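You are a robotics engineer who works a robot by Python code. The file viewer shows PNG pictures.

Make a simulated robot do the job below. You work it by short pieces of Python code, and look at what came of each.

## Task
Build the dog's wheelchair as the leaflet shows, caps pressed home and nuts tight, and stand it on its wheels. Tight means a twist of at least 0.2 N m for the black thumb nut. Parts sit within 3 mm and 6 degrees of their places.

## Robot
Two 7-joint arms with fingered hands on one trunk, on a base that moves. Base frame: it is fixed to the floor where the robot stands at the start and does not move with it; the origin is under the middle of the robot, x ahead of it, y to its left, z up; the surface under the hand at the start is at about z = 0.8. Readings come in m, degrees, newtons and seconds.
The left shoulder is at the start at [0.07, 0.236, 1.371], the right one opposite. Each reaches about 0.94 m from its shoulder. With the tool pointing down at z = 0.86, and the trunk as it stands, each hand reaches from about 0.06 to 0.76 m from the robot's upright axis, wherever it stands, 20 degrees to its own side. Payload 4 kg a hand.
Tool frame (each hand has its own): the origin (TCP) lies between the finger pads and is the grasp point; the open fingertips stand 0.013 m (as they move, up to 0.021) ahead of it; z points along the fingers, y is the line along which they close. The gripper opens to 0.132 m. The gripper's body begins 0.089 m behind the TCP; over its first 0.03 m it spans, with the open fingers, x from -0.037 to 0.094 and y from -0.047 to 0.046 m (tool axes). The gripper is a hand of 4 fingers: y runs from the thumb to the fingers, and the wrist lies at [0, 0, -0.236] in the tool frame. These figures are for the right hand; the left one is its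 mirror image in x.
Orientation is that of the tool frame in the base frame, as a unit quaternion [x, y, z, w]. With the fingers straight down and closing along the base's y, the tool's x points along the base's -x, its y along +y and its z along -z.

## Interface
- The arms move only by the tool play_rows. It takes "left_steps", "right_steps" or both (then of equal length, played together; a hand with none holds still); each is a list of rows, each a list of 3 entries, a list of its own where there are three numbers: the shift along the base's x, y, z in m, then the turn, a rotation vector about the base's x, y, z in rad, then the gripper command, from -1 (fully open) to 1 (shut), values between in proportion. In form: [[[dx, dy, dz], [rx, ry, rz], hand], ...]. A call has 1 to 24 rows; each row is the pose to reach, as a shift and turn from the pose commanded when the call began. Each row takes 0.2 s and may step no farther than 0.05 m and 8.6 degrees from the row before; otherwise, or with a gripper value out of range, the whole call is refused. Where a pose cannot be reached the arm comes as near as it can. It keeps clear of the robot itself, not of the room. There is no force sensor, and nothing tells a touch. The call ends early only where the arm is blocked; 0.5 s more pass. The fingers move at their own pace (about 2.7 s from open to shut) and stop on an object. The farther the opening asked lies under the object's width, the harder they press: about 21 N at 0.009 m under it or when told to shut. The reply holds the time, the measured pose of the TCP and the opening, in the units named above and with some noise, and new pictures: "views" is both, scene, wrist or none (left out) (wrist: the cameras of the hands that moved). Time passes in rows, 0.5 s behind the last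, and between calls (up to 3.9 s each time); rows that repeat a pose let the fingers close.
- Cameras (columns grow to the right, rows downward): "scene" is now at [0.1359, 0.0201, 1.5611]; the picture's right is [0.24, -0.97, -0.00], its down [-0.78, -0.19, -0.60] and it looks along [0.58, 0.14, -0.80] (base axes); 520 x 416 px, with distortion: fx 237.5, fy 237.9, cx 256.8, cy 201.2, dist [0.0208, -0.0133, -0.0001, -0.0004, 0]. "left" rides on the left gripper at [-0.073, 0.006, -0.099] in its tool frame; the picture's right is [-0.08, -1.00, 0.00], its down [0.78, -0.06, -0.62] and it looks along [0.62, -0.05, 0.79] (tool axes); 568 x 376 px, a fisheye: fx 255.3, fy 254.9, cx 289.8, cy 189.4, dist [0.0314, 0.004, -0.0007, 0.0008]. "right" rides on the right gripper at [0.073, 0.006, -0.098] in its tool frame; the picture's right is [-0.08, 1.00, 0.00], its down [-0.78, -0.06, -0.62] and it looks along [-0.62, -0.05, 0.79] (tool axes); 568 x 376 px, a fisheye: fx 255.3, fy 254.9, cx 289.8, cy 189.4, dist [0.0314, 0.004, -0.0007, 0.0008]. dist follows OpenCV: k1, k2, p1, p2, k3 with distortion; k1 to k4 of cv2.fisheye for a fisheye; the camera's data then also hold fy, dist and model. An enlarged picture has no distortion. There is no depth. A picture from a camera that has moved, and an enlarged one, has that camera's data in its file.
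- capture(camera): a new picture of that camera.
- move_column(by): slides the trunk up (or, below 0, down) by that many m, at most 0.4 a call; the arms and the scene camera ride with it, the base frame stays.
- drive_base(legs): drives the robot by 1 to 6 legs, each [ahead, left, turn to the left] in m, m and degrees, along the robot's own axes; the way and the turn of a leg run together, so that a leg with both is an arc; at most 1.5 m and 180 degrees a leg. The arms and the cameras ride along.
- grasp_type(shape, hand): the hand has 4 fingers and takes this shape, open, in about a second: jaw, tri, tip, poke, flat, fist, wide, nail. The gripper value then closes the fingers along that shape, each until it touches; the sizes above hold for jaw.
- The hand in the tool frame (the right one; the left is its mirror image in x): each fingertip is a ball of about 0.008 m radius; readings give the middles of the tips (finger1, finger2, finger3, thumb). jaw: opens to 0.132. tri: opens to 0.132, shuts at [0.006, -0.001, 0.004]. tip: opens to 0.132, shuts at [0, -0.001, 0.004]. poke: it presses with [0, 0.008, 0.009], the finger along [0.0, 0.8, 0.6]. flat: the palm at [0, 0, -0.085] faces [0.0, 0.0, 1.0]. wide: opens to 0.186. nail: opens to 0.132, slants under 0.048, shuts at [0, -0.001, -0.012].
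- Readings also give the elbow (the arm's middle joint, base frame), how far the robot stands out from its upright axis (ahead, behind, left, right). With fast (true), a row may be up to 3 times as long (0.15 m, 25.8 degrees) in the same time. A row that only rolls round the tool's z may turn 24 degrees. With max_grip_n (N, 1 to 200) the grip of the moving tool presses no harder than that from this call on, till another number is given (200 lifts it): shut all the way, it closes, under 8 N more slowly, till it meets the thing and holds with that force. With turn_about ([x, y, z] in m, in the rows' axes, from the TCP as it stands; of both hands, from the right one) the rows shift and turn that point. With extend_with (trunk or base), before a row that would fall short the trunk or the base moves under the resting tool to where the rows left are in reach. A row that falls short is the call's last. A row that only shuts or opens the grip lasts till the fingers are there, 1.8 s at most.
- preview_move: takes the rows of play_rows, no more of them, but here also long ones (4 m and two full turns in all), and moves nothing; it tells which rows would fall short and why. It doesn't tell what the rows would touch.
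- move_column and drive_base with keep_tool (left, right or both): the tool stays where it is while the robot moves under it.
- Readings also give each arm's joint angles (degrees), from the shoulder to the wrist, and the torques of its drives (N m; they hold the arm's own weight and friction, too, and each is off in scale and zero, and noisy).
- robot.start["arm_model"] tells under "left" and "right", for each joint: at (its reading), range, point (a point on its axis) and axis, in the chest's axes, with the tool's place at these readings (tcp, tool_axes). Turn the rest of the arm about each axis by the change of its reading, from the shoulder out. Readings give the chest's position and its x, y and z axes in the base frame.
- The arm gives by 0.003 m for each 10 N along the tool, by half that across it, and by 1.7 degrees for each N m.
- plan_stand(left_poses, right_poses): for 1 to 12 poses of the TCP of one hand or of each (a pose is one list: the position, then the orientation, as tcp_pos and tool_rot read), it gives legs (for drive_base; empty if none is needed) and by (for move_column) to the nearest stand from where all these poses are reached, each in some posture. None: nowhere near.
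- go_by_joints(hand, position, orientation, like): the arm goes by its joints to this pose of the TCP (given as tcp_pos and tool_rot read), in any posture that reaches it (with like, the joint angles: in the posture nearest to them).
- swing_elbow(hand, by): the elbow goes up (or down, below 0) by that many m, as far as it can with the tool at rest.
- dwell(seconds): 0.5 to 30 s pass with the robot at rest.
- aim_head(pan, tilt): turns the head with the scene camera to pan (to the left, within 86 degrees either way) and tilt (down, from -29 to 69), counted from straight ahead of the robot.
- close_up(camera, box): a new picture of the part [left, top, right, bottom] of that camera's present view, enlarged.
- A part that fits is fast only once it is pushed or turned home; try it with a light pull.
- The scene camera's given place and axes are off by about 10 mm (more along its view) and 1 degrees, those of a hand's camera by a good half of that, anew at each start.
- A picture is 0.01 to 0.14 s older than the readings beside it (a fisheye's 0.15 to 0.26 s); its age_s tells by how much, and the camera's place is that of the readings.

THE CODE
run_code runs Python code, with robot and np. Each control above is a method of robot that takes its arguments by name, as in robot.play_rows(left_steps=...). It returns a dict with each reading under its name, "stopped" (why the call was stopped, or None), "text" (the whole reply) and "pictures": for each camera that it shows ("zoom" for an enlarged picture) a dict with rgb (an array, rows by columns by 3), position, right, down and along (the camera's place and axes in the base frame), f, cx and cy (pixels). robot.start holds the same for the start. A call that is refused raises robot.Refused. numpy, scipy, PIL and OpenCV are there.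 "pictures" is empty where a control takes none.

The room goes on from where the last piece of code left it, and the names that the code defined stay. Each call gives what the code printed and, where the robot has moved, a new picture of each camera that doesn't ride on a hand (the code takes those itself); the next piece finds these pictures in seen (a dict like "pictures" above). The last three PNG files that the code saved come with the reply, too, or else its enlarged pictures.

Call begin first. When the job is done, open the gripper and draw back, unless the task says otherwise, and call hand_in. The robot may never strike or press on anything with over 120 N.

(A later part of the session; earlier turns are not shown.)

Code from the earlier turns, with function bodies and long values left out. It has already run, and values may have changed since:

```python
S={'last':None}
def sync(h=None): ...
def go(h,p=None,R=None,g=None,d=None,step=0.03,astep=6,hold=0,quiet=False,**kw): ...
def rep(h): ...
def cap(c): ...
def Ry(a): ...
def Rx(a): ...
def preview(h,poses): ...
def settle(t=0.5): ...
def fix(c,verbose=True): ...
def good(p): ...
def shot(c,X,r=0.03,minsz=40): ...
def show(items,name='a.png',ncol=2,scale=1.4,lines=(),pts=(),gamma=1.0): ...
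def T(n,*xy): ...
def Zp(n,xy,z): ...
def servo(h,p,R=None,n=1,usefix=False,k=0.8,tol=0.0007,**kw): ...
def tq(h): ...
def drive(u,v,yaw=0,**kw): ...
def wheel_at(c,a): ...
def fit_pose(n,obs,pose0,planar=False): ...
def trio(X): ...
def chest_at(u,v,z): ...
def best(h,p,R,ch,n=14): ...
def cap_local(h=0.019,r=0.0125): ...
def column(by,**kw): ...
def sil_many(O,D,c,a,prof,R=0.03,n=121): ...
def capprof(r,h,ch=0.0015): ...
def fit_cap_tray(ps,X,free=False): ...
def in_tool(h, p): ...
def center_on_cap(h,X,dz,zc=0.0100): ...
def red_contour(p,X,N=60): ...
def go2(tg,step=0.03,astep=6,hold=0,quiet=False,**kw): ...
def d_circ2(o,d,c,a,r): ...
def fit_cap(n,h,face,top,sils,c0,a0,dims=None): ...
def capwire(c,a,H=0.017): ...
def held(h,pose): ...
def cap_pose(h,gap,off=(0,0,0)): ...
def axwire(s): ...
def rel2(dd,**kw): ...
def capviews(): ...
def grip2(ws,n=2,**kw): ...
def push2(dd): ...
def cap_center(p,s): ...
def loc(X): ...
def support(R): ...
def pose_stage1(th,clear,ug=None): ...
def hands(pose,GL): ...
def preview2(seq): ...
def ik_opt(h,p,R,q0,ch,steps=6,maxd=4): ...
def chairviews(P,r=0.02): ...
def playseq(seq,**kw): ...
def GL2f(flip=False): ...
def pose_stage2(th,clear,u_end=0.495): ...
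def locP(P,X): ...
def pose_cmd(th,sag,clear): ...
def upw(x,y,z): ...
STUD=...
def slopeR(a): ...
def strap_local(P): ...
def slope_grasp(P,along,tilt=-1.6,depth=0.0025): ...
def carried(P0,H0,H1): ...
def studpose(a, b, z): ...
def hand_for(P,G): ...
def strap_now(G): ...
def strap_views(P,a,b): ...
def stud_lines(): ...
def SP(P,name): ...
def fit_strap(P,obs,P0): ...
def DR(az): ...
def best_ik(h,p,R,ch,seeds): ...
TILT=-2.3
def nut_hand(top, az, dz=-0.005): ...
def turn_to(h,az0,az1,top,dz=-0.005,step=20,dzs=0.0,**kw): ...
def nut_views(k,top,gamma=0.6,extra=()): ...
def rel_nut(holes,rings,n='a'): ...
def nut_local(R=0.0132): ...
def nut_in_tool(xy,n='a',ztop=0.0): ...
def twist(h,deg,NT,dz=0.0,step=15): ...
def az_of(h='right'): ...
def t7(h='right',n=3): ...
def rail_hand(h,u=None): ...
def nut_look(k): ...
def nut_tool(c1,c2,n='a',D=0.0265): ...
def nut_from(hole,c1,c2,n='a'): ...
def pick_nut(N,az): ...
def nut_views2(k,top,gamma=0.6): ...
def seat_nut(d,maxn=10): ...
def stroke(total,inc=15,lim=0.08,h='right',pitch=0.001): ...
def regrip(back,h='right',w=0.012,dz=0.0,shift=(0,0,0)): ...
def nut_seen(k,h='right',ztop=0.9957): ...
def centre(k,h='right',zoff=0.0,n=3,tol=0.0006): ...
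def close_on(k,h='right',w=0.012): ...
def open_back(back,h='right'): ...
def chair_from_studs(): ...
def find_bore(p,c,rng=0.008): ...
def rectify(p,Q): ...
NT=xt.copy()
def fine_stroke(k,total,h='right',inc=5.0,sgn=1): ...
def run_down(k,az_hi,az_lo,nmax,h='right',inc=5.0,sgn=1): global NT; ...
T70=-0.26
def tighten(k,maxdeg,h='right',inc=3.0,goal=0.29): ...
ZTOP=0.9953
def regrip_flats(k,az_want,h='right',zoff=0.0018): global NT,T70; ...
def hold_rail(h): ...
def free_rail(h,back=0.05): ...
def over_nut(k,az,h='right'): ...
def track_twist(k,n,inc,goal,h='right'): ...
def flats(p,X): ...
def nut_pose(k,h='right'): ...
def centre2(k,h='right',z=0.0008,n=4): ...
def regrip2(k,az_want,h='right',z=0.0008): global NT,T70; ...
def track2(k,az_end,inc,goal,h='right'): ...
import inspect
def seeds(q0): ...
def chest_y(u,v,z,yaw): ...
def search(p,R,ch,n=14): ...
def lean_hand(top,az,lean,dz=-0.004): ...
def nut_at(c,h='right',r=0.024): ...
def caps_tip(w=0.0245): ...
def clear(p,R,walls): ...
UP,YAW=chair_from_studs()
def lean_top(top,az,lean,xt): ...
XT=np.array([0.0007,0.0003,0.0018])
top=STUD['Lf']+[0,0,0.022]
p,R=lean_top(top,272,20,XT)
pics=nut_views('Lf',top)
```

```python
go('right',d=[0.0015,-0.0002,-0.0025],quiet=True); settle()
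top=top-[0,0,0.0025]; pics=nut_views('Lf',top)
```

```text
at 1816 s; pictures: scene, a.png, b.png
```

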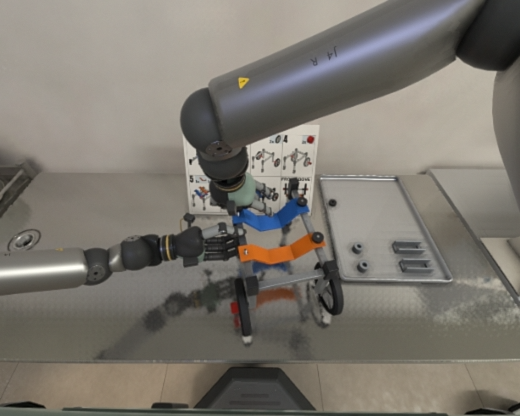

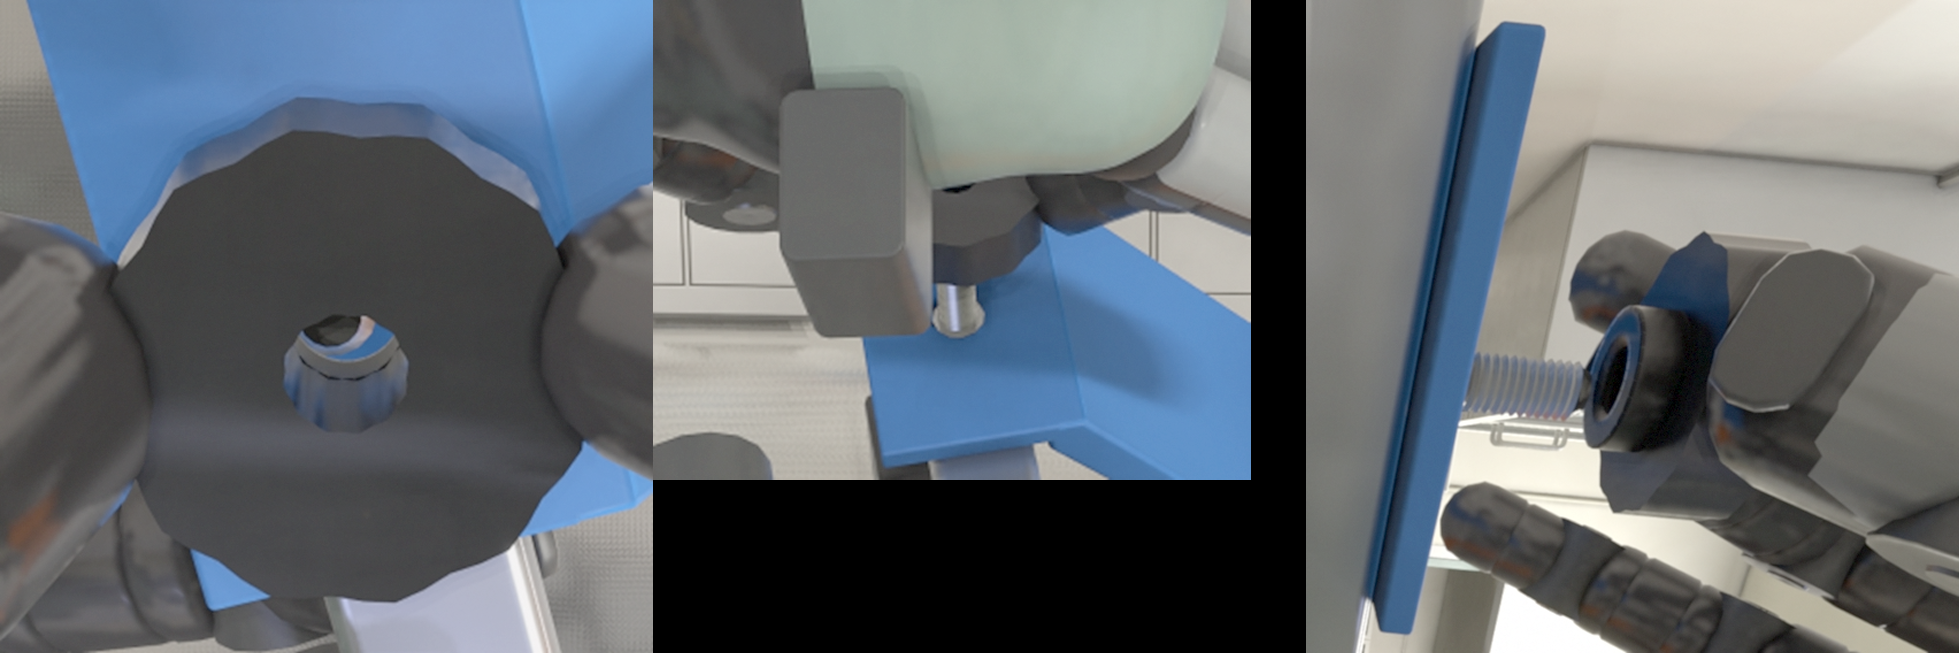

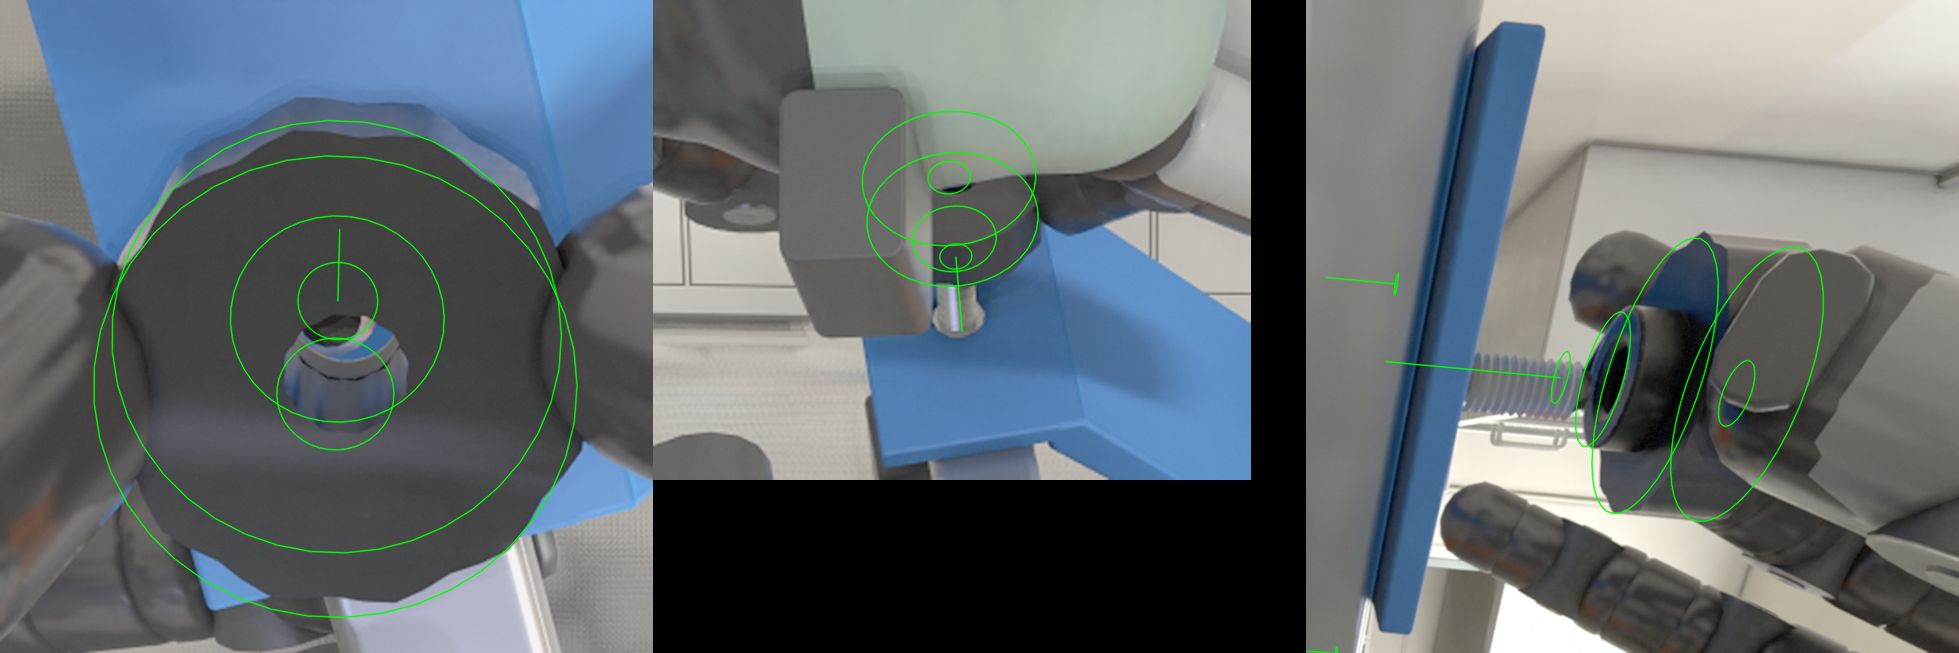

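```python
go('right',d=[-0.0008,0.001,-0.001],quiet=True); settle()
top=top-[0,0,0.001]; pics=nut_views('Lf',top); import os; os.remove('b.png')
```

```text
at 1817 s; pictures: scene, a.png
```

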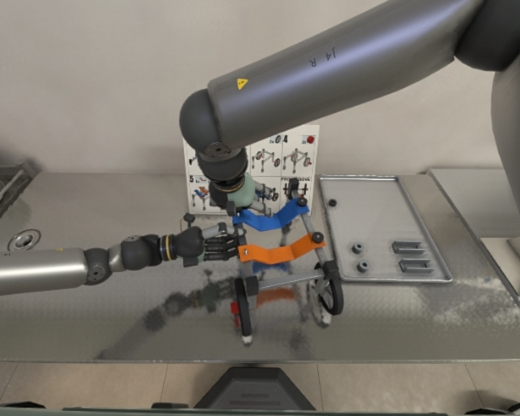

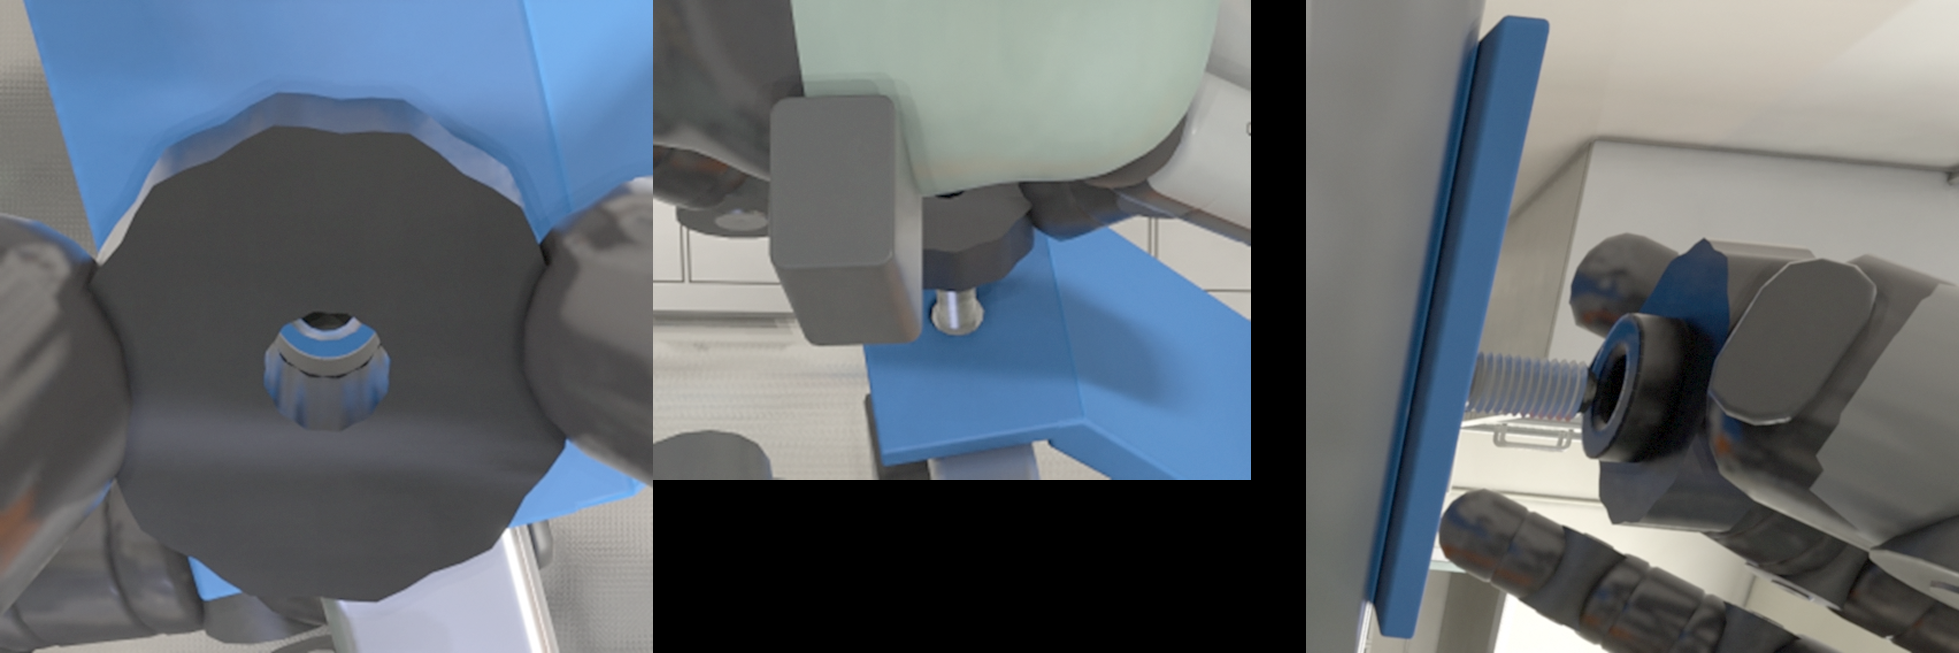

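```python
seat_nut((0,0),maxn=11)
pics=nut_views('Lf',np.array([*STUD['Lf'][:2],0.998])); os.remove('b.png')
```

```text
0 2.0 [-1.   0.2  1. ]
1 4.0 [-0.4  0.1 -0.2]
2 6.0 [-0.7 -0.3  0.6]
3 8.0 [-0.4 -0.   0.5]
4 10.0 [-0.6 -0.   1.2]
5 12.0 [-0.4  0.4 -0.2]
6 13.5 [-0.8 -0.   1. ]
7 15.0 [-0.   0.5  1.5]
8 16.5 [ 0.2  0.8 -3.2]
at 1827 s; pictures: scene, a.png
```

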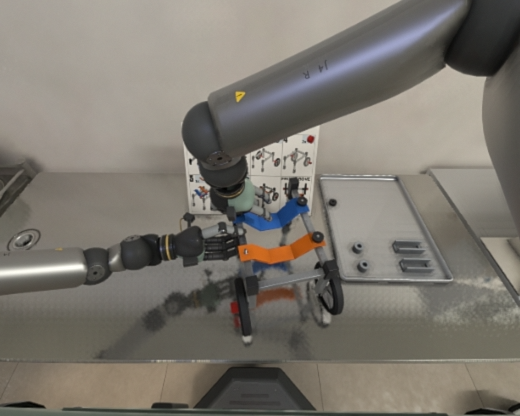

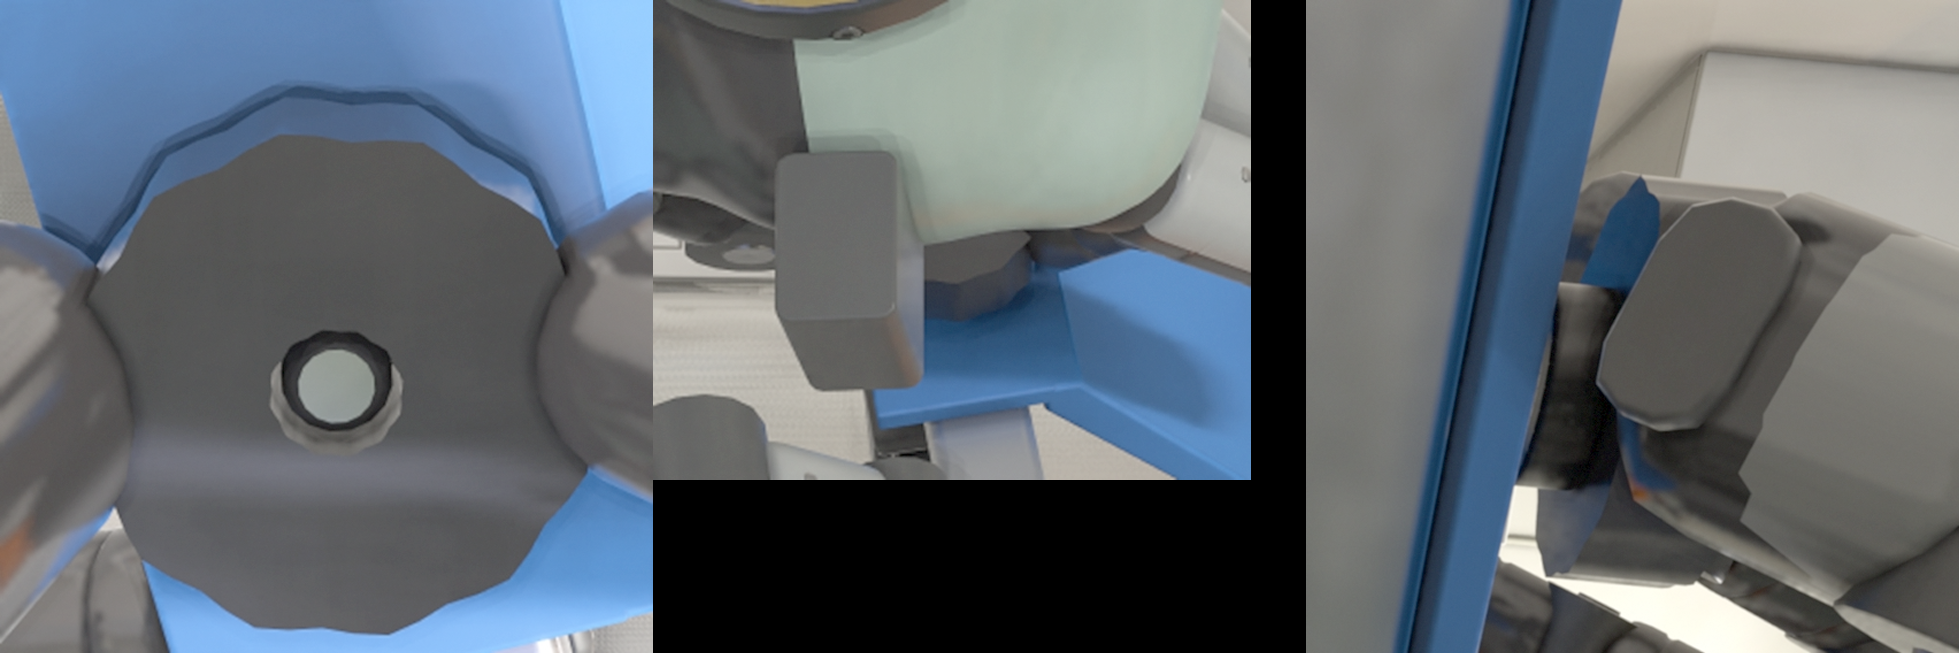

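```python
grip2({'right':0.028},n=2); grip2({'right':0.037},n=2); go('right',d=[0,0,0.012],step=0.004,quiet=True); settle(); sync('right')
p,R=nut_hand(np.array([*STUD['Lf'][:2],ZTOP+0.014]),285,dz=-0.004); go('right',p,R,step=0.01,astep=4); settle()
m=nut_pose('Lf'); print(m['X'],m['xt'],m['sc'],m['fl'],m['Rc'])
twist('right',-21,np.zeros(3),step=10); settle(); rep('right')
c=np.array([0.515,0.30,1.02])
show([shot('scene',[c],0.06),shot('left',[c],0.05),good(cap('right'))],'a.png',2,1.3,gamma=0.8)
```

```text
right t 1832.6 pos [0.5519 0.27   1.0108] err mm [1.7 0.6 1.5] rot err [-0.1 -0.2 -0.6] w 0.0366 q [119.4, -3.0, -117.3, 88.7, -64.2, 29.2, -103.6]
[0.5507 0.2698 0.9994] [-0.0012 -0.0008  0.0121] 0.5103436708450317 24.5 0.01420000000000002
right t 1834.6 pos [0.5518 0.2699 1.0106] err mm [1.5 0.4 1.3] rot err [-0.4  0.  -0.2] w 0.0366 q [121.8, -3.9, -120.2, 90.1, -60.0, 30.4, -122.4]
at 1835 s; pictures: scene, a.png
```

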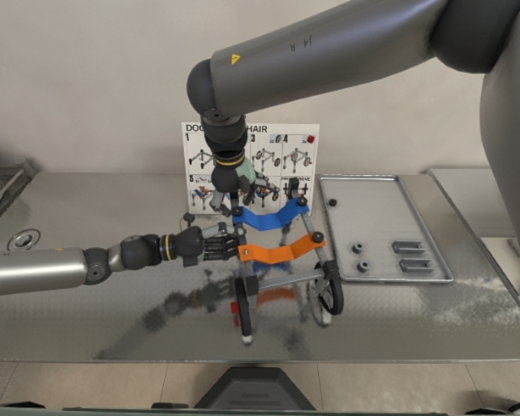

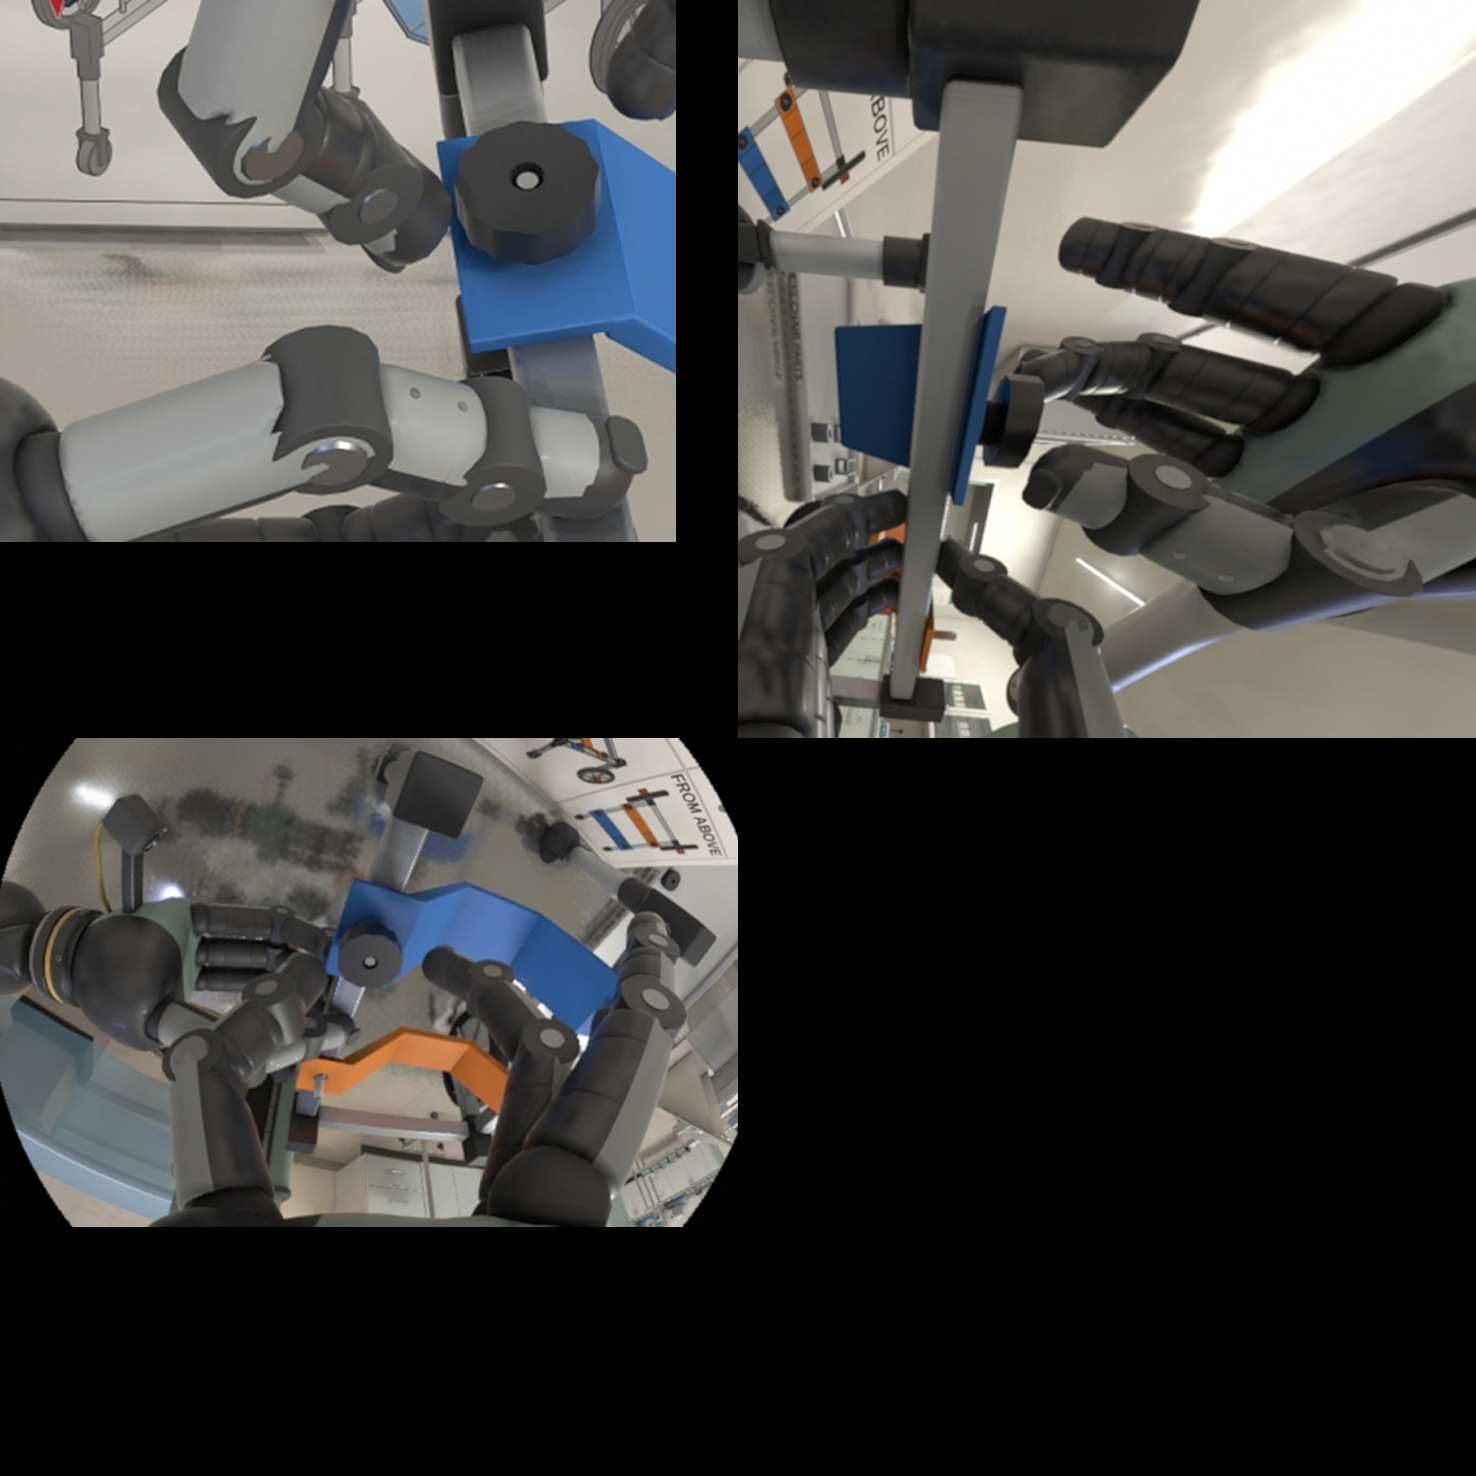

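```python
m=regrip2('Lf',300)
TOT={'Lf':0,'Lr':0}
d,st,p=fine_stroke('Lf',az_of('right')-252,inc=6.0); TOT['Lf']+=d
if st=='free':
    m=regrip2('Lf',310); d,st,p=fine_stroke('Lf',az_of('right')-252,inc=6.0); TOT['Lf']+=d
print(TOT)
show([p,shot('left',[STUD['Lf']],0.03),shot('scene',[STUD['Lf']],0.06)],'a.png',3,1.1,gamma=0.7)
```

```text
az 294.5 nut mm [0.1 0.5 0.1] raw [-3.3  0.2  4.6] Rc 0.01432 T70 -0.264 w 0.0218
 az 252 turned 42.5 free off t [0.04, 0.03, 0.06, 0.02] max 0.06 nut mm [-4.   0.3  4.9] w 0.0208
{'Lf': np.float64(42.5), 'Lr': 0}
at 1851 s; pictures: scene, a.png
```

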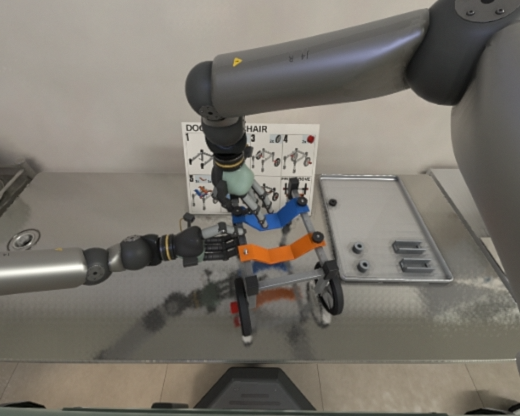

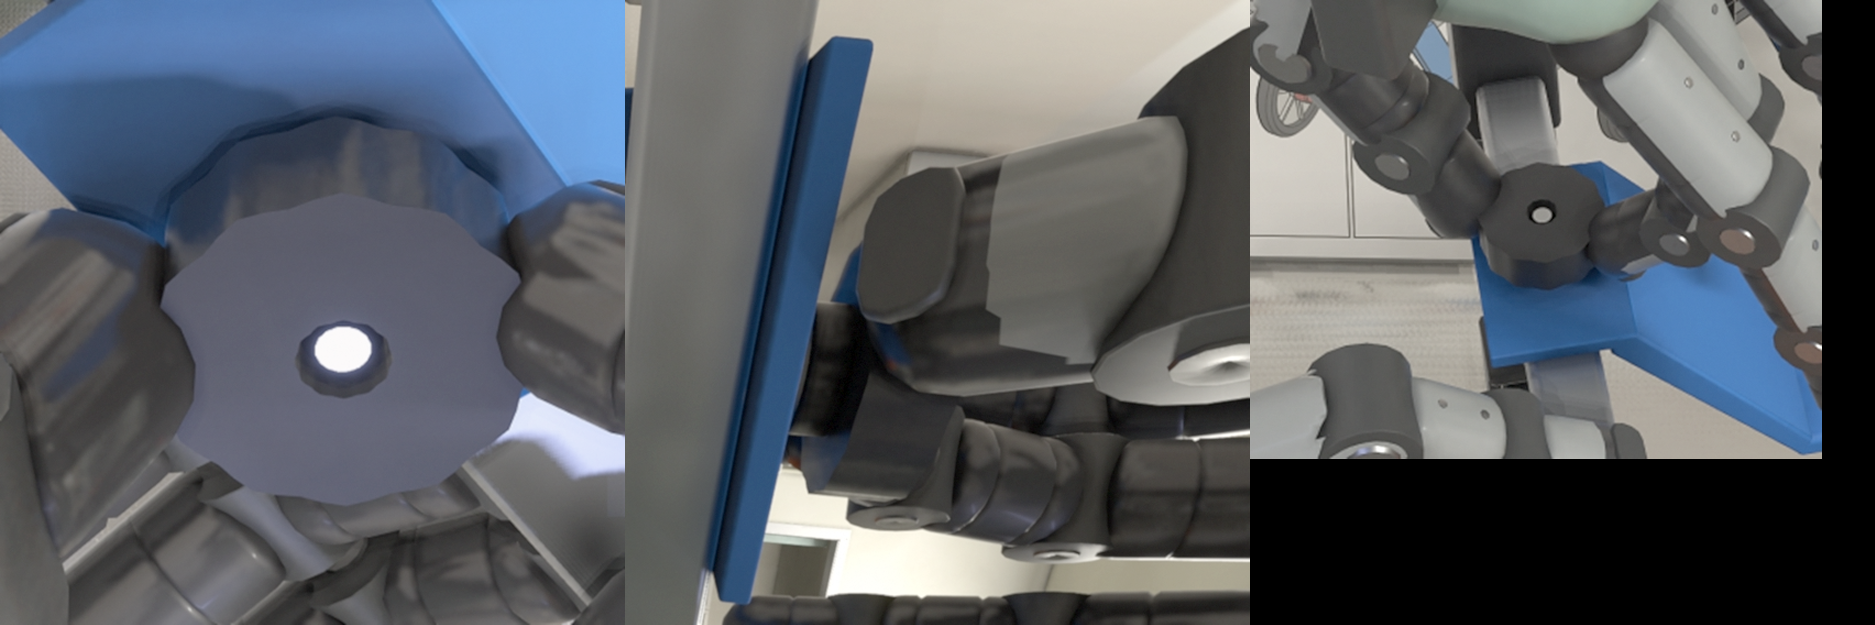

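```python
def stroke2(k,az_hi,az_lo,inc=7.5,lim=0.1,h='right'):
    m=regrip2(k,az_hi,h); x0=m['xt']
    if m['sc']<0.12 or np.hypot(*x0[:2])>0.002 or abs(x0[2]-0.0008)>0.002: return 'close',m
    total=az_of(h)-az_lo; done=0; log=[]; st='free'
    while done<total-1e-6:
        d=min(inc,total-done); r=twist(h,d,NT,dz=-0.001*d/360); done+=d; v=tq(h)[6]-T70; w=S['last'][h+'_gripper_width']
        if abs(v)>0.08: v=t7(h,n=2).mean()-T70
        log.append(round(float(v),2))
        if r.get('bad') or not 0.017<w<0.0235: st='grip'; break
        if abs(v)>lim: st='torque'; break
    m=nut_pose(k,h); TOT[k]+=done
    if m['sc']<0.12 or np.hypot(*m['xt'][:2])>0.003: st+=' off'
    print('   ->',round(az_of(h)),'total',round(TOT[k]),st,log,'nut mm',(m['xt']*1000).round(1),'X',m['X'].round(4),'fl',m['fl']); return st,m
for i in range(6):
    st,m=stroke2('Lf',308,252)
    if st!='free': break
show([m['p'],shot('left',[STUD['Lf']],0.03),shot('scene',[STUD['Lf']],0.06)],'a.png',3,1.1,gamma=0.7)
```

```text
az 322.5 nut mm [-0.3  0.6  0.3] raw [-2.5  0.4  3.1] Rc 0.01408 T70 -0.272 w 0.0213
   -> 252 total 113 free [-0.03, 0.06, 0.0, 0.03, 0.05, 0.03, 0.07, 0.05, 0.01, 0.03] nut mm [-0.3  0.7  0. ] X [0.5503 0.2703 0.9985] fl 10.5
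az 310.5 nut mm [-0.3  0.2  0.4] raw [-3.4 -0.1  4.4] Rc 0.01426 T70 -0.268 w 0.0211
   -> 252 total 172 free [0.03, -0.03, 0.02, -0.02, 0.01, 0.02, 0.01, 0.06] nut mm [0.2 0.4 0.4] X [0.5517 0.2699 0.9994] fl 15.5
az 315.0 nut mm [-0.2 -0.2  0.6] raw [-2.8 -0.5  4. ] Rc 0.01417 T70 -0.266 w 0.0221
   -> 252 total 234 free [0.03, 0.07, 0.02, 0.05, 0.03, -0.0, 0.04, 0.05, 0.02] nut mm [-0.3  0.8  0.2] X [0.5504 0.2698 0.9994] fl 23.0
az 322.5 nut mm [-0.4  0.3  0.5] raw [-2.7  0.   3.5] Rc 0.01411 T70 -0.26 w 0.0203
   -> 252 total 305 free [0.05, 0.04, 0.03, 0.01, -0.03, 0.02, 0.05, 0.02, -0.02, 0.05] nut mm [-0.3  0.5  0.6] X [0.5515 0.2691 0.9985] fl 10.5
az 310.5 nut mm [-0.4  0.3 -0.1] raw [-3.  -0.   3.3] Rc 0.01417 T70 -0.256 w 0.0214
   -> 252 total 364 free [0.01, 0.04, 0.06, 0.03, -0.02, 0.06, 0.04, 0.05] nut mm [ 0.1  0.4 -0.6] X [0.5508 0.2696 0.9983] fl 15.0
az 315.5 nut mm [0.2 0.2 1.4] raw [-1.9  0.   4.2] Rc 0.01408 T70 -0.276 w 0.0257
   -> 308 total 371 grip [-0.05] nut mm [-0.1  0.3  1.7] X [0.55   0.2699 0.9974] fl 14.5
at 1957 s; pictures: scene, a.png
```

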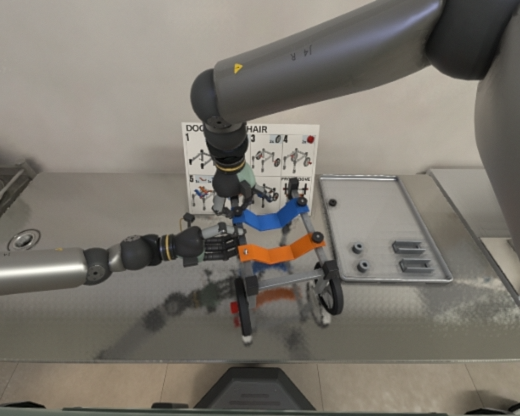

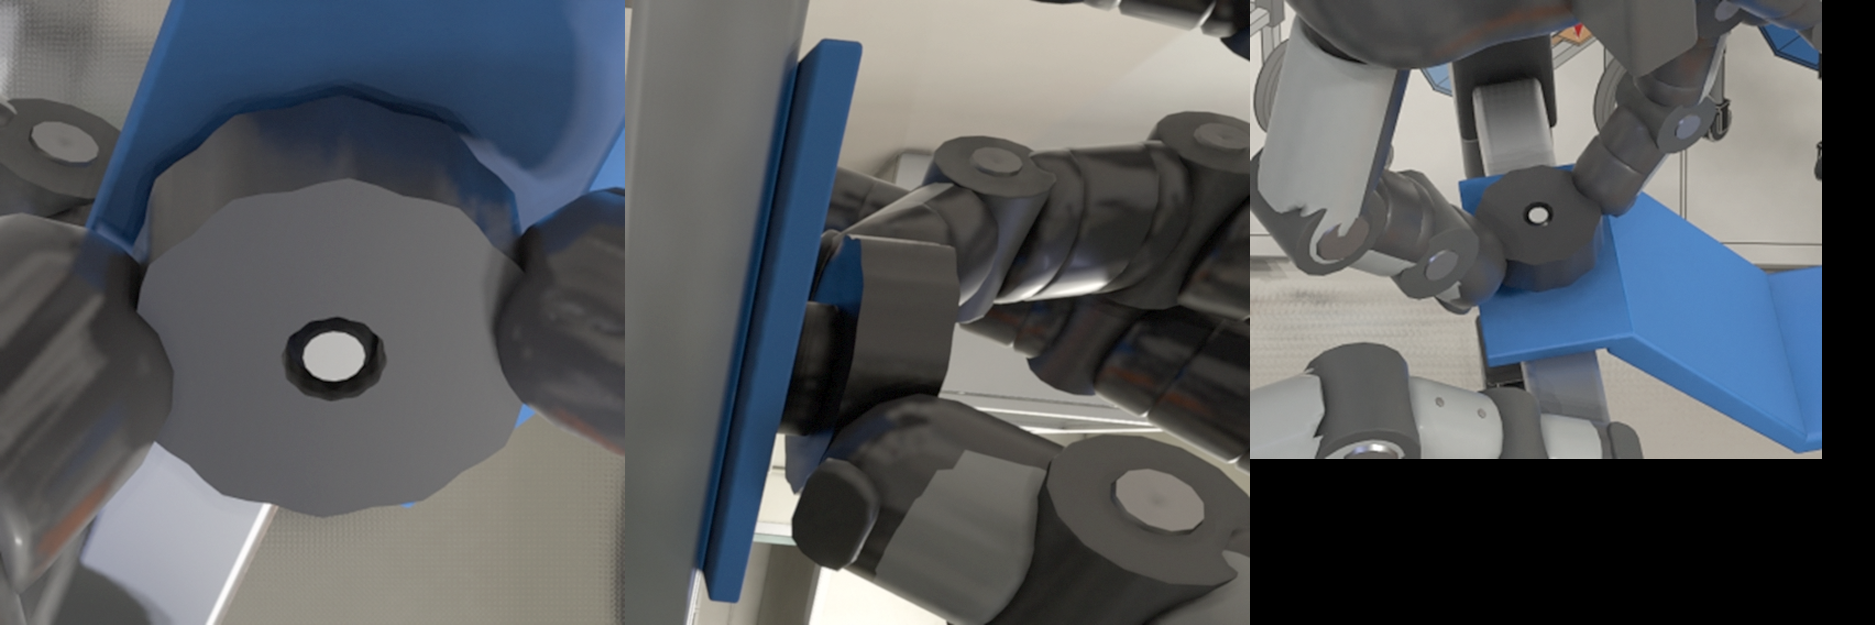

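```python
def strokes(k,az_hi,az_lo,n,**kw):
    bad=0
    for i in range(n):
        st,m=stroke2(k,az_hi,az_lo,**kw)
        if st=='grip' and S['last']['right_gripper_width']>0.0235 and bad<2: bad+=1; continue
        if st!='free': break
    show([m['p'],shot('left',[STUD[k]],0.03),shot('scene',[STUD[k]],0.06)],'a.png',3,1.1,gamma=0.7); return st
strokes('Lf',305,252,8)
```

```text
az 315.0 nut mm [ 0.4  0.4 -0.2] raw [-1.9  0.2  2.8] Rc 0.01411 T70 -0.266 w 0.0222
   -> 252 total 434 free [0.07, 0.04, 0.06, 0.04, 0.08, 0.05, 0.06, 0.03, 0.06] nut mm [ 0.3  0.  -0.5] X [0.5506 0.2704 0.9985] fl 23.5
az 293.5 nut mm [-0.1  0.1  0.2] raw [-2.5 -0.2  3.4] Rc 0.01414 T70 -0.266 w 0.0205
   -> 252 total 476 free [0.08, 0.05, 0.05, -0.03, 0.02, 0.01] nut mm [-0.3  0.1  0.2] X [0.5503 0.269  0.9983] fl 15.0
az 315.0 nut mm [-0.2  0.5  0.2] raw [-2.2  0.3  2.7] Rc 0.01405 T70 -0.27 w 0.0216
   -> 252 total 538 free [0.03, 0.02, 0.05, 0.01, -0.01, 0.0, 0.04, 0.03, -0.01] nut mm [-0.2  0.9  0.2] X [0.5494 0.27   0.9983] fl 22.5
az 292.0 nut mm [-0.4 -0.1  0.6] raw [-2.  -0.3  2.7] Rc 0.01399 T70 -0.26 w 0.021
   -> 252 total 578 free [-0.03, 0.01, 0.07, 0.06, 0.02, 0.02] nut mm [-0.   0.3  0.3] X [0.5511 0.2696 0.9987] fl 14.5
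az 315.0 nut mm [-0.6  0.2  0.7] raw [-2.6 -0.   3.2] Rc 0.01405 T70 -0.244 w 0.0235
   -> 252 total 642 free [0.06, -0.08, 0.04, -0.02, 0.0, 0.02, 0.01, -0.02, -0.04] nut mm [0.4 0.7 0. ] X [0.5508 0.27   0.9987] fl 23.0
az 292.5 nut mm [0.5 0.1 0.5] raw [-1.6 -0.1  3.3] Rc 0.01408 T70 -0.26 w 0.0212
   -> 252 total 682 free [0.02, 0.04, -0.01, 0.04, 0.05, 0.0] nut mm [0.9 0.4 0.3] X [0.551  0.2697 0.9976] fl 15.0
az 315.5 nut mm [0.  0.3 0.6] raw [-1.4  0.1  2.5] Rc 0.01396 T70 -0.256 w 0.0216
   -> 252 total 746 free [0.03, -0.0, 0.01, -0.03, 0.04, -0.0, 0.01, 0.06, 0.04] nut mm [-0.3  0.2  0.8] X [0.5512 0.2696 0.9972] fl 23.0
az 292.5 nut mm [ 0.6 -0.2  0.2] raw [-0.9 -0.4  2.1] Rc 0.01396 T70 -0.27 w 0.0202
   -> 252 total 786 free [0.05, 0.06, 0.04, 0.05, 0.02, 0.05] nut mm [ 0.6 -0.1  0.2] X [0.551  0.2702 0.9972] fl 14.5
at 2090 s; pictures: scene, a.png
```

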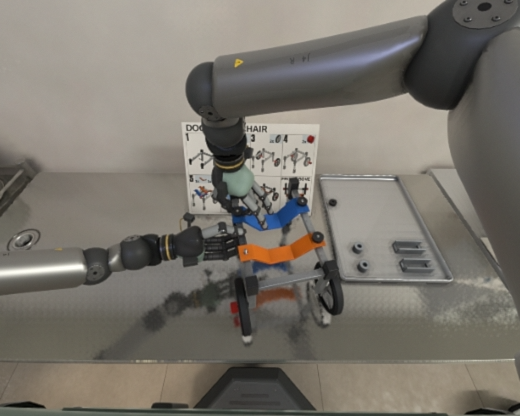

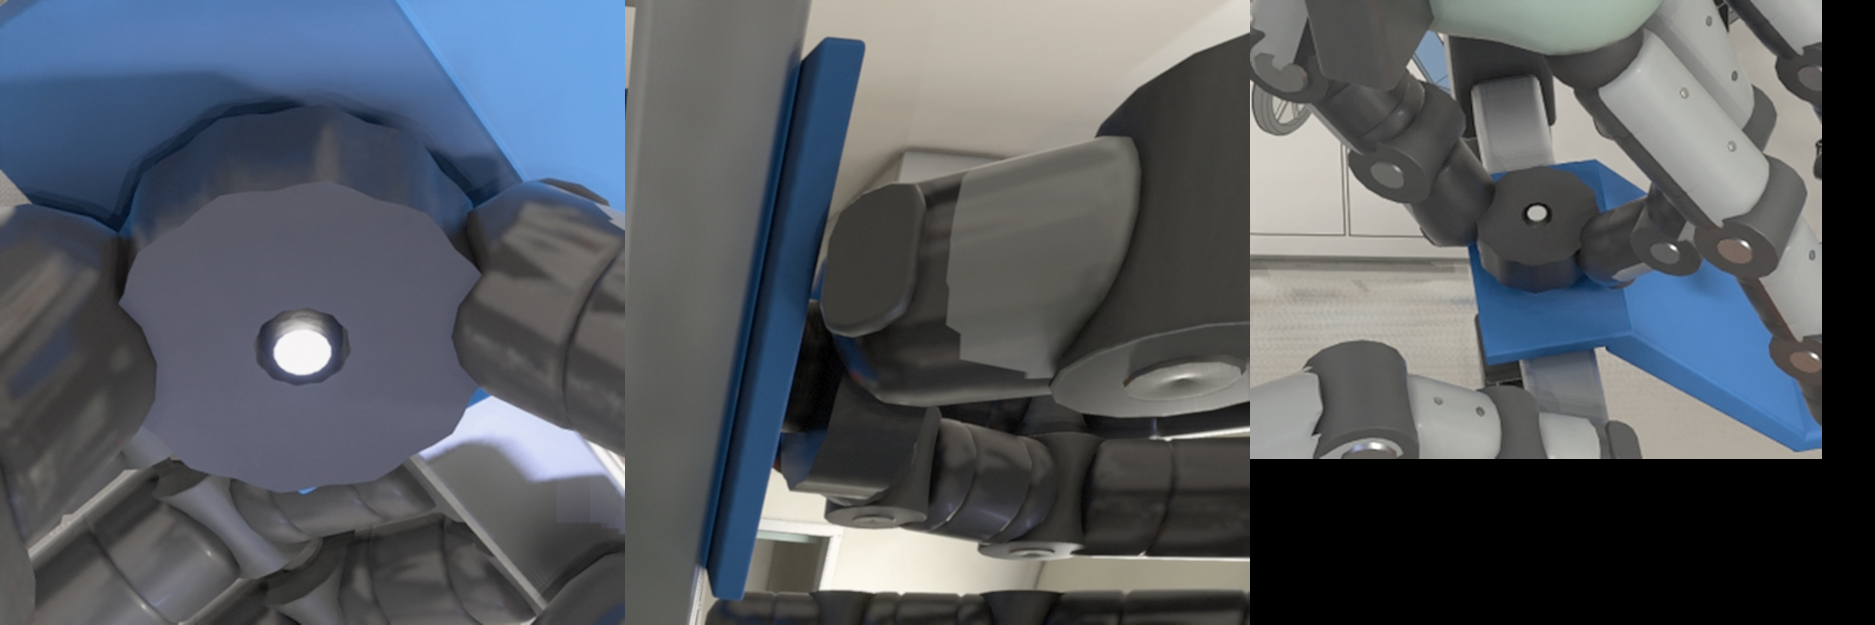

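```python
strokes('Lf',308,262,7,inc=6.0,lim=0.14)
```

```text
az 315.0 nut mm [-0.4  0.7  1.4] raw [-2.4  0.5  4. ] Rc 0.01405 T70 -0.242 w 0.0212
   -> 262 total 839 free [-0.02, 0.0, 0.01, 0.02, 0.05, 0.06, 0.02, 0.0, -0.05] nut mm [-0.6  0.8  0.6] X [0.5505 0.2706 0.9972] fl 3.0
az 303.0 nut mm [-0.1 -0.1  0.4] raw [-1.7 -0.3  2.5] Rc 0.01399 T70 -0.272 w 0.0212
   -> 262 total 880 free [0.03, 0.03, 0.05, 0.02, 0.03, -0.02, 0.04] nut mm [ 0.2  0.  -0. ] X [0.5506 0.2697 0.9978] fl 25.5
az 295.0 nut mm [0.  0.3 0.7] raw [-1.2  0.2  2.4] Rc 0.01393 T70 -0.262 w 0.0193
   -> 262 total 913 free [0.06, 0.01, -0.01, 0.05, 0.01, 0.05] nut mm [0.1 0.5 0.6] X [0.5516 0.2694 0.9968] fl 20.0
az 320.5 nut mm [0.8 0.4 0.2] raw [-0.4  0.2  1.9] Rc 0.01393 T70 -0.272 w 0.0212
   -> 262 total 972 free [-0.01, 0.01, 0.03, 0.02, 0.07, 0.0, 0.01, 0.03, 0.07, -0.01] nut mm [0.6 0.3 0.4] X [0.5513 0.2706 0.9968] fl 25.5
az 295.5 nut mm [-0.2  0.9 -0.2] raw [-1.5  0.8  1.5] Rc 0.01393 T70 -0.256 w 0.0209
   -> 262 total 1005 free [0.02, 0.02, -0.03, 0.03, 0.02, -0.01] nut mm [-0.2  1.   0.6] X [0.5512 0.2698 0.9976] fl 20.5
az 320.5 nut mm [-0.1  0.1  0.1] raw [-1.4 -0.   1.7] Rc 0.01393 T70 -0.26 w 0.0208
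   -> 262 total 1064 free [0.04, 0.03, 0.0, 0.04, 0.06, 0.05, 0.01, 0.0, 0.06, 0.05] nut mm [0.1 0.3 0.7] X [0.5509 0.2699 0.997 ] fl 26.0
az 296.0 nut mm [ 0.6  0.7 -0.3] raw [-0.9  0.6  1.5] Rc 0.01396 T70 -0.274 w 0.0217
   -> 262 total 1098 free [0.07, 0.03, 0.03, 0.05, 0.04, 0.05] nut mm [0.2 0.8 0. ] X [0.5505 0.2702 0.9963] fl 21.5
at 2221 s; pictures: scene, a.png
```

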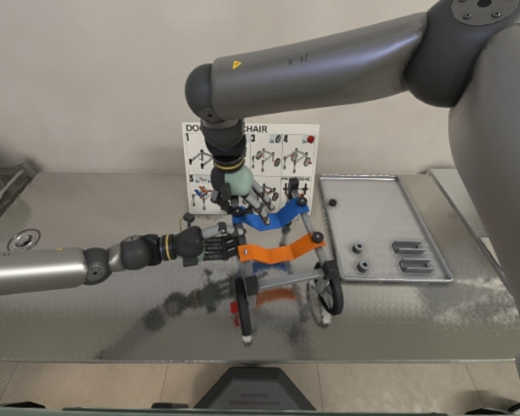

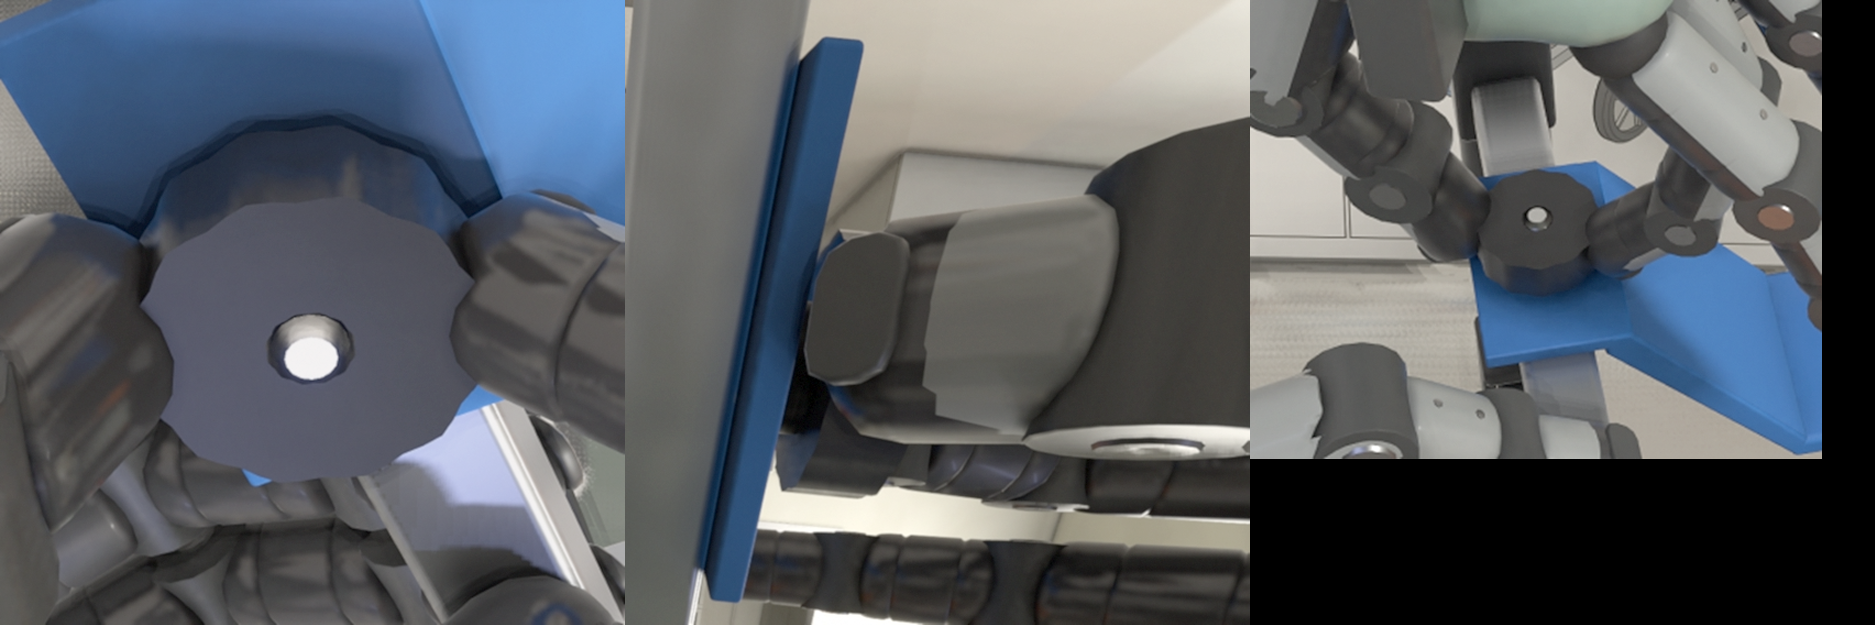

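```python
strokes('Lf',308,262,7,inc=6.0,lim=0.14)
```

```text
az 321.0 nut mm [-0.2  0.8  0.8] raw [-1.4  0.6  2.2] Rc 0.0139 T70 -0.26 w 0.0195
   -> 262 total 1156 free [0.03, 0.03, 0.07, 0.06, 0.06, 0.02, 0.02, 0.05, 0.07, 0.08] nut mm [-0.5  1.2  0.7] X [0.5512 0.2705 0.9968] fl 26.5
az 297.5 nut mm [0.3 0.2 0.1] raw [-0.7  0.1  1.4] Rc 0.01387 T70 -0.252 w 0.0221
   -> 262 total 1192 free [0.05, 0.05, 0.05, 0.07, 0.04, 0.03] nut mm [0.5 0.7 0.5] X [0.5511 0.27   0.9968] fl 22.5
az 323.0 nut mm [0.1 0.1 0.2] raw [-1.5 -0.1  2.3] Rc 0.01399 T70 -0.268 w 0.0211
   -> 262 total 1253 torque [0.07, 0.1, 0.09, 0.1, 0.12, 0.11, 0.07, 0.13, 0.1, 0.11, 0.14] nut mm [-0.1  0.2  0.6] X [0.5507 0.27   0.9968] fl 29.0
at 2291 s; pictures: scene, a.png
```

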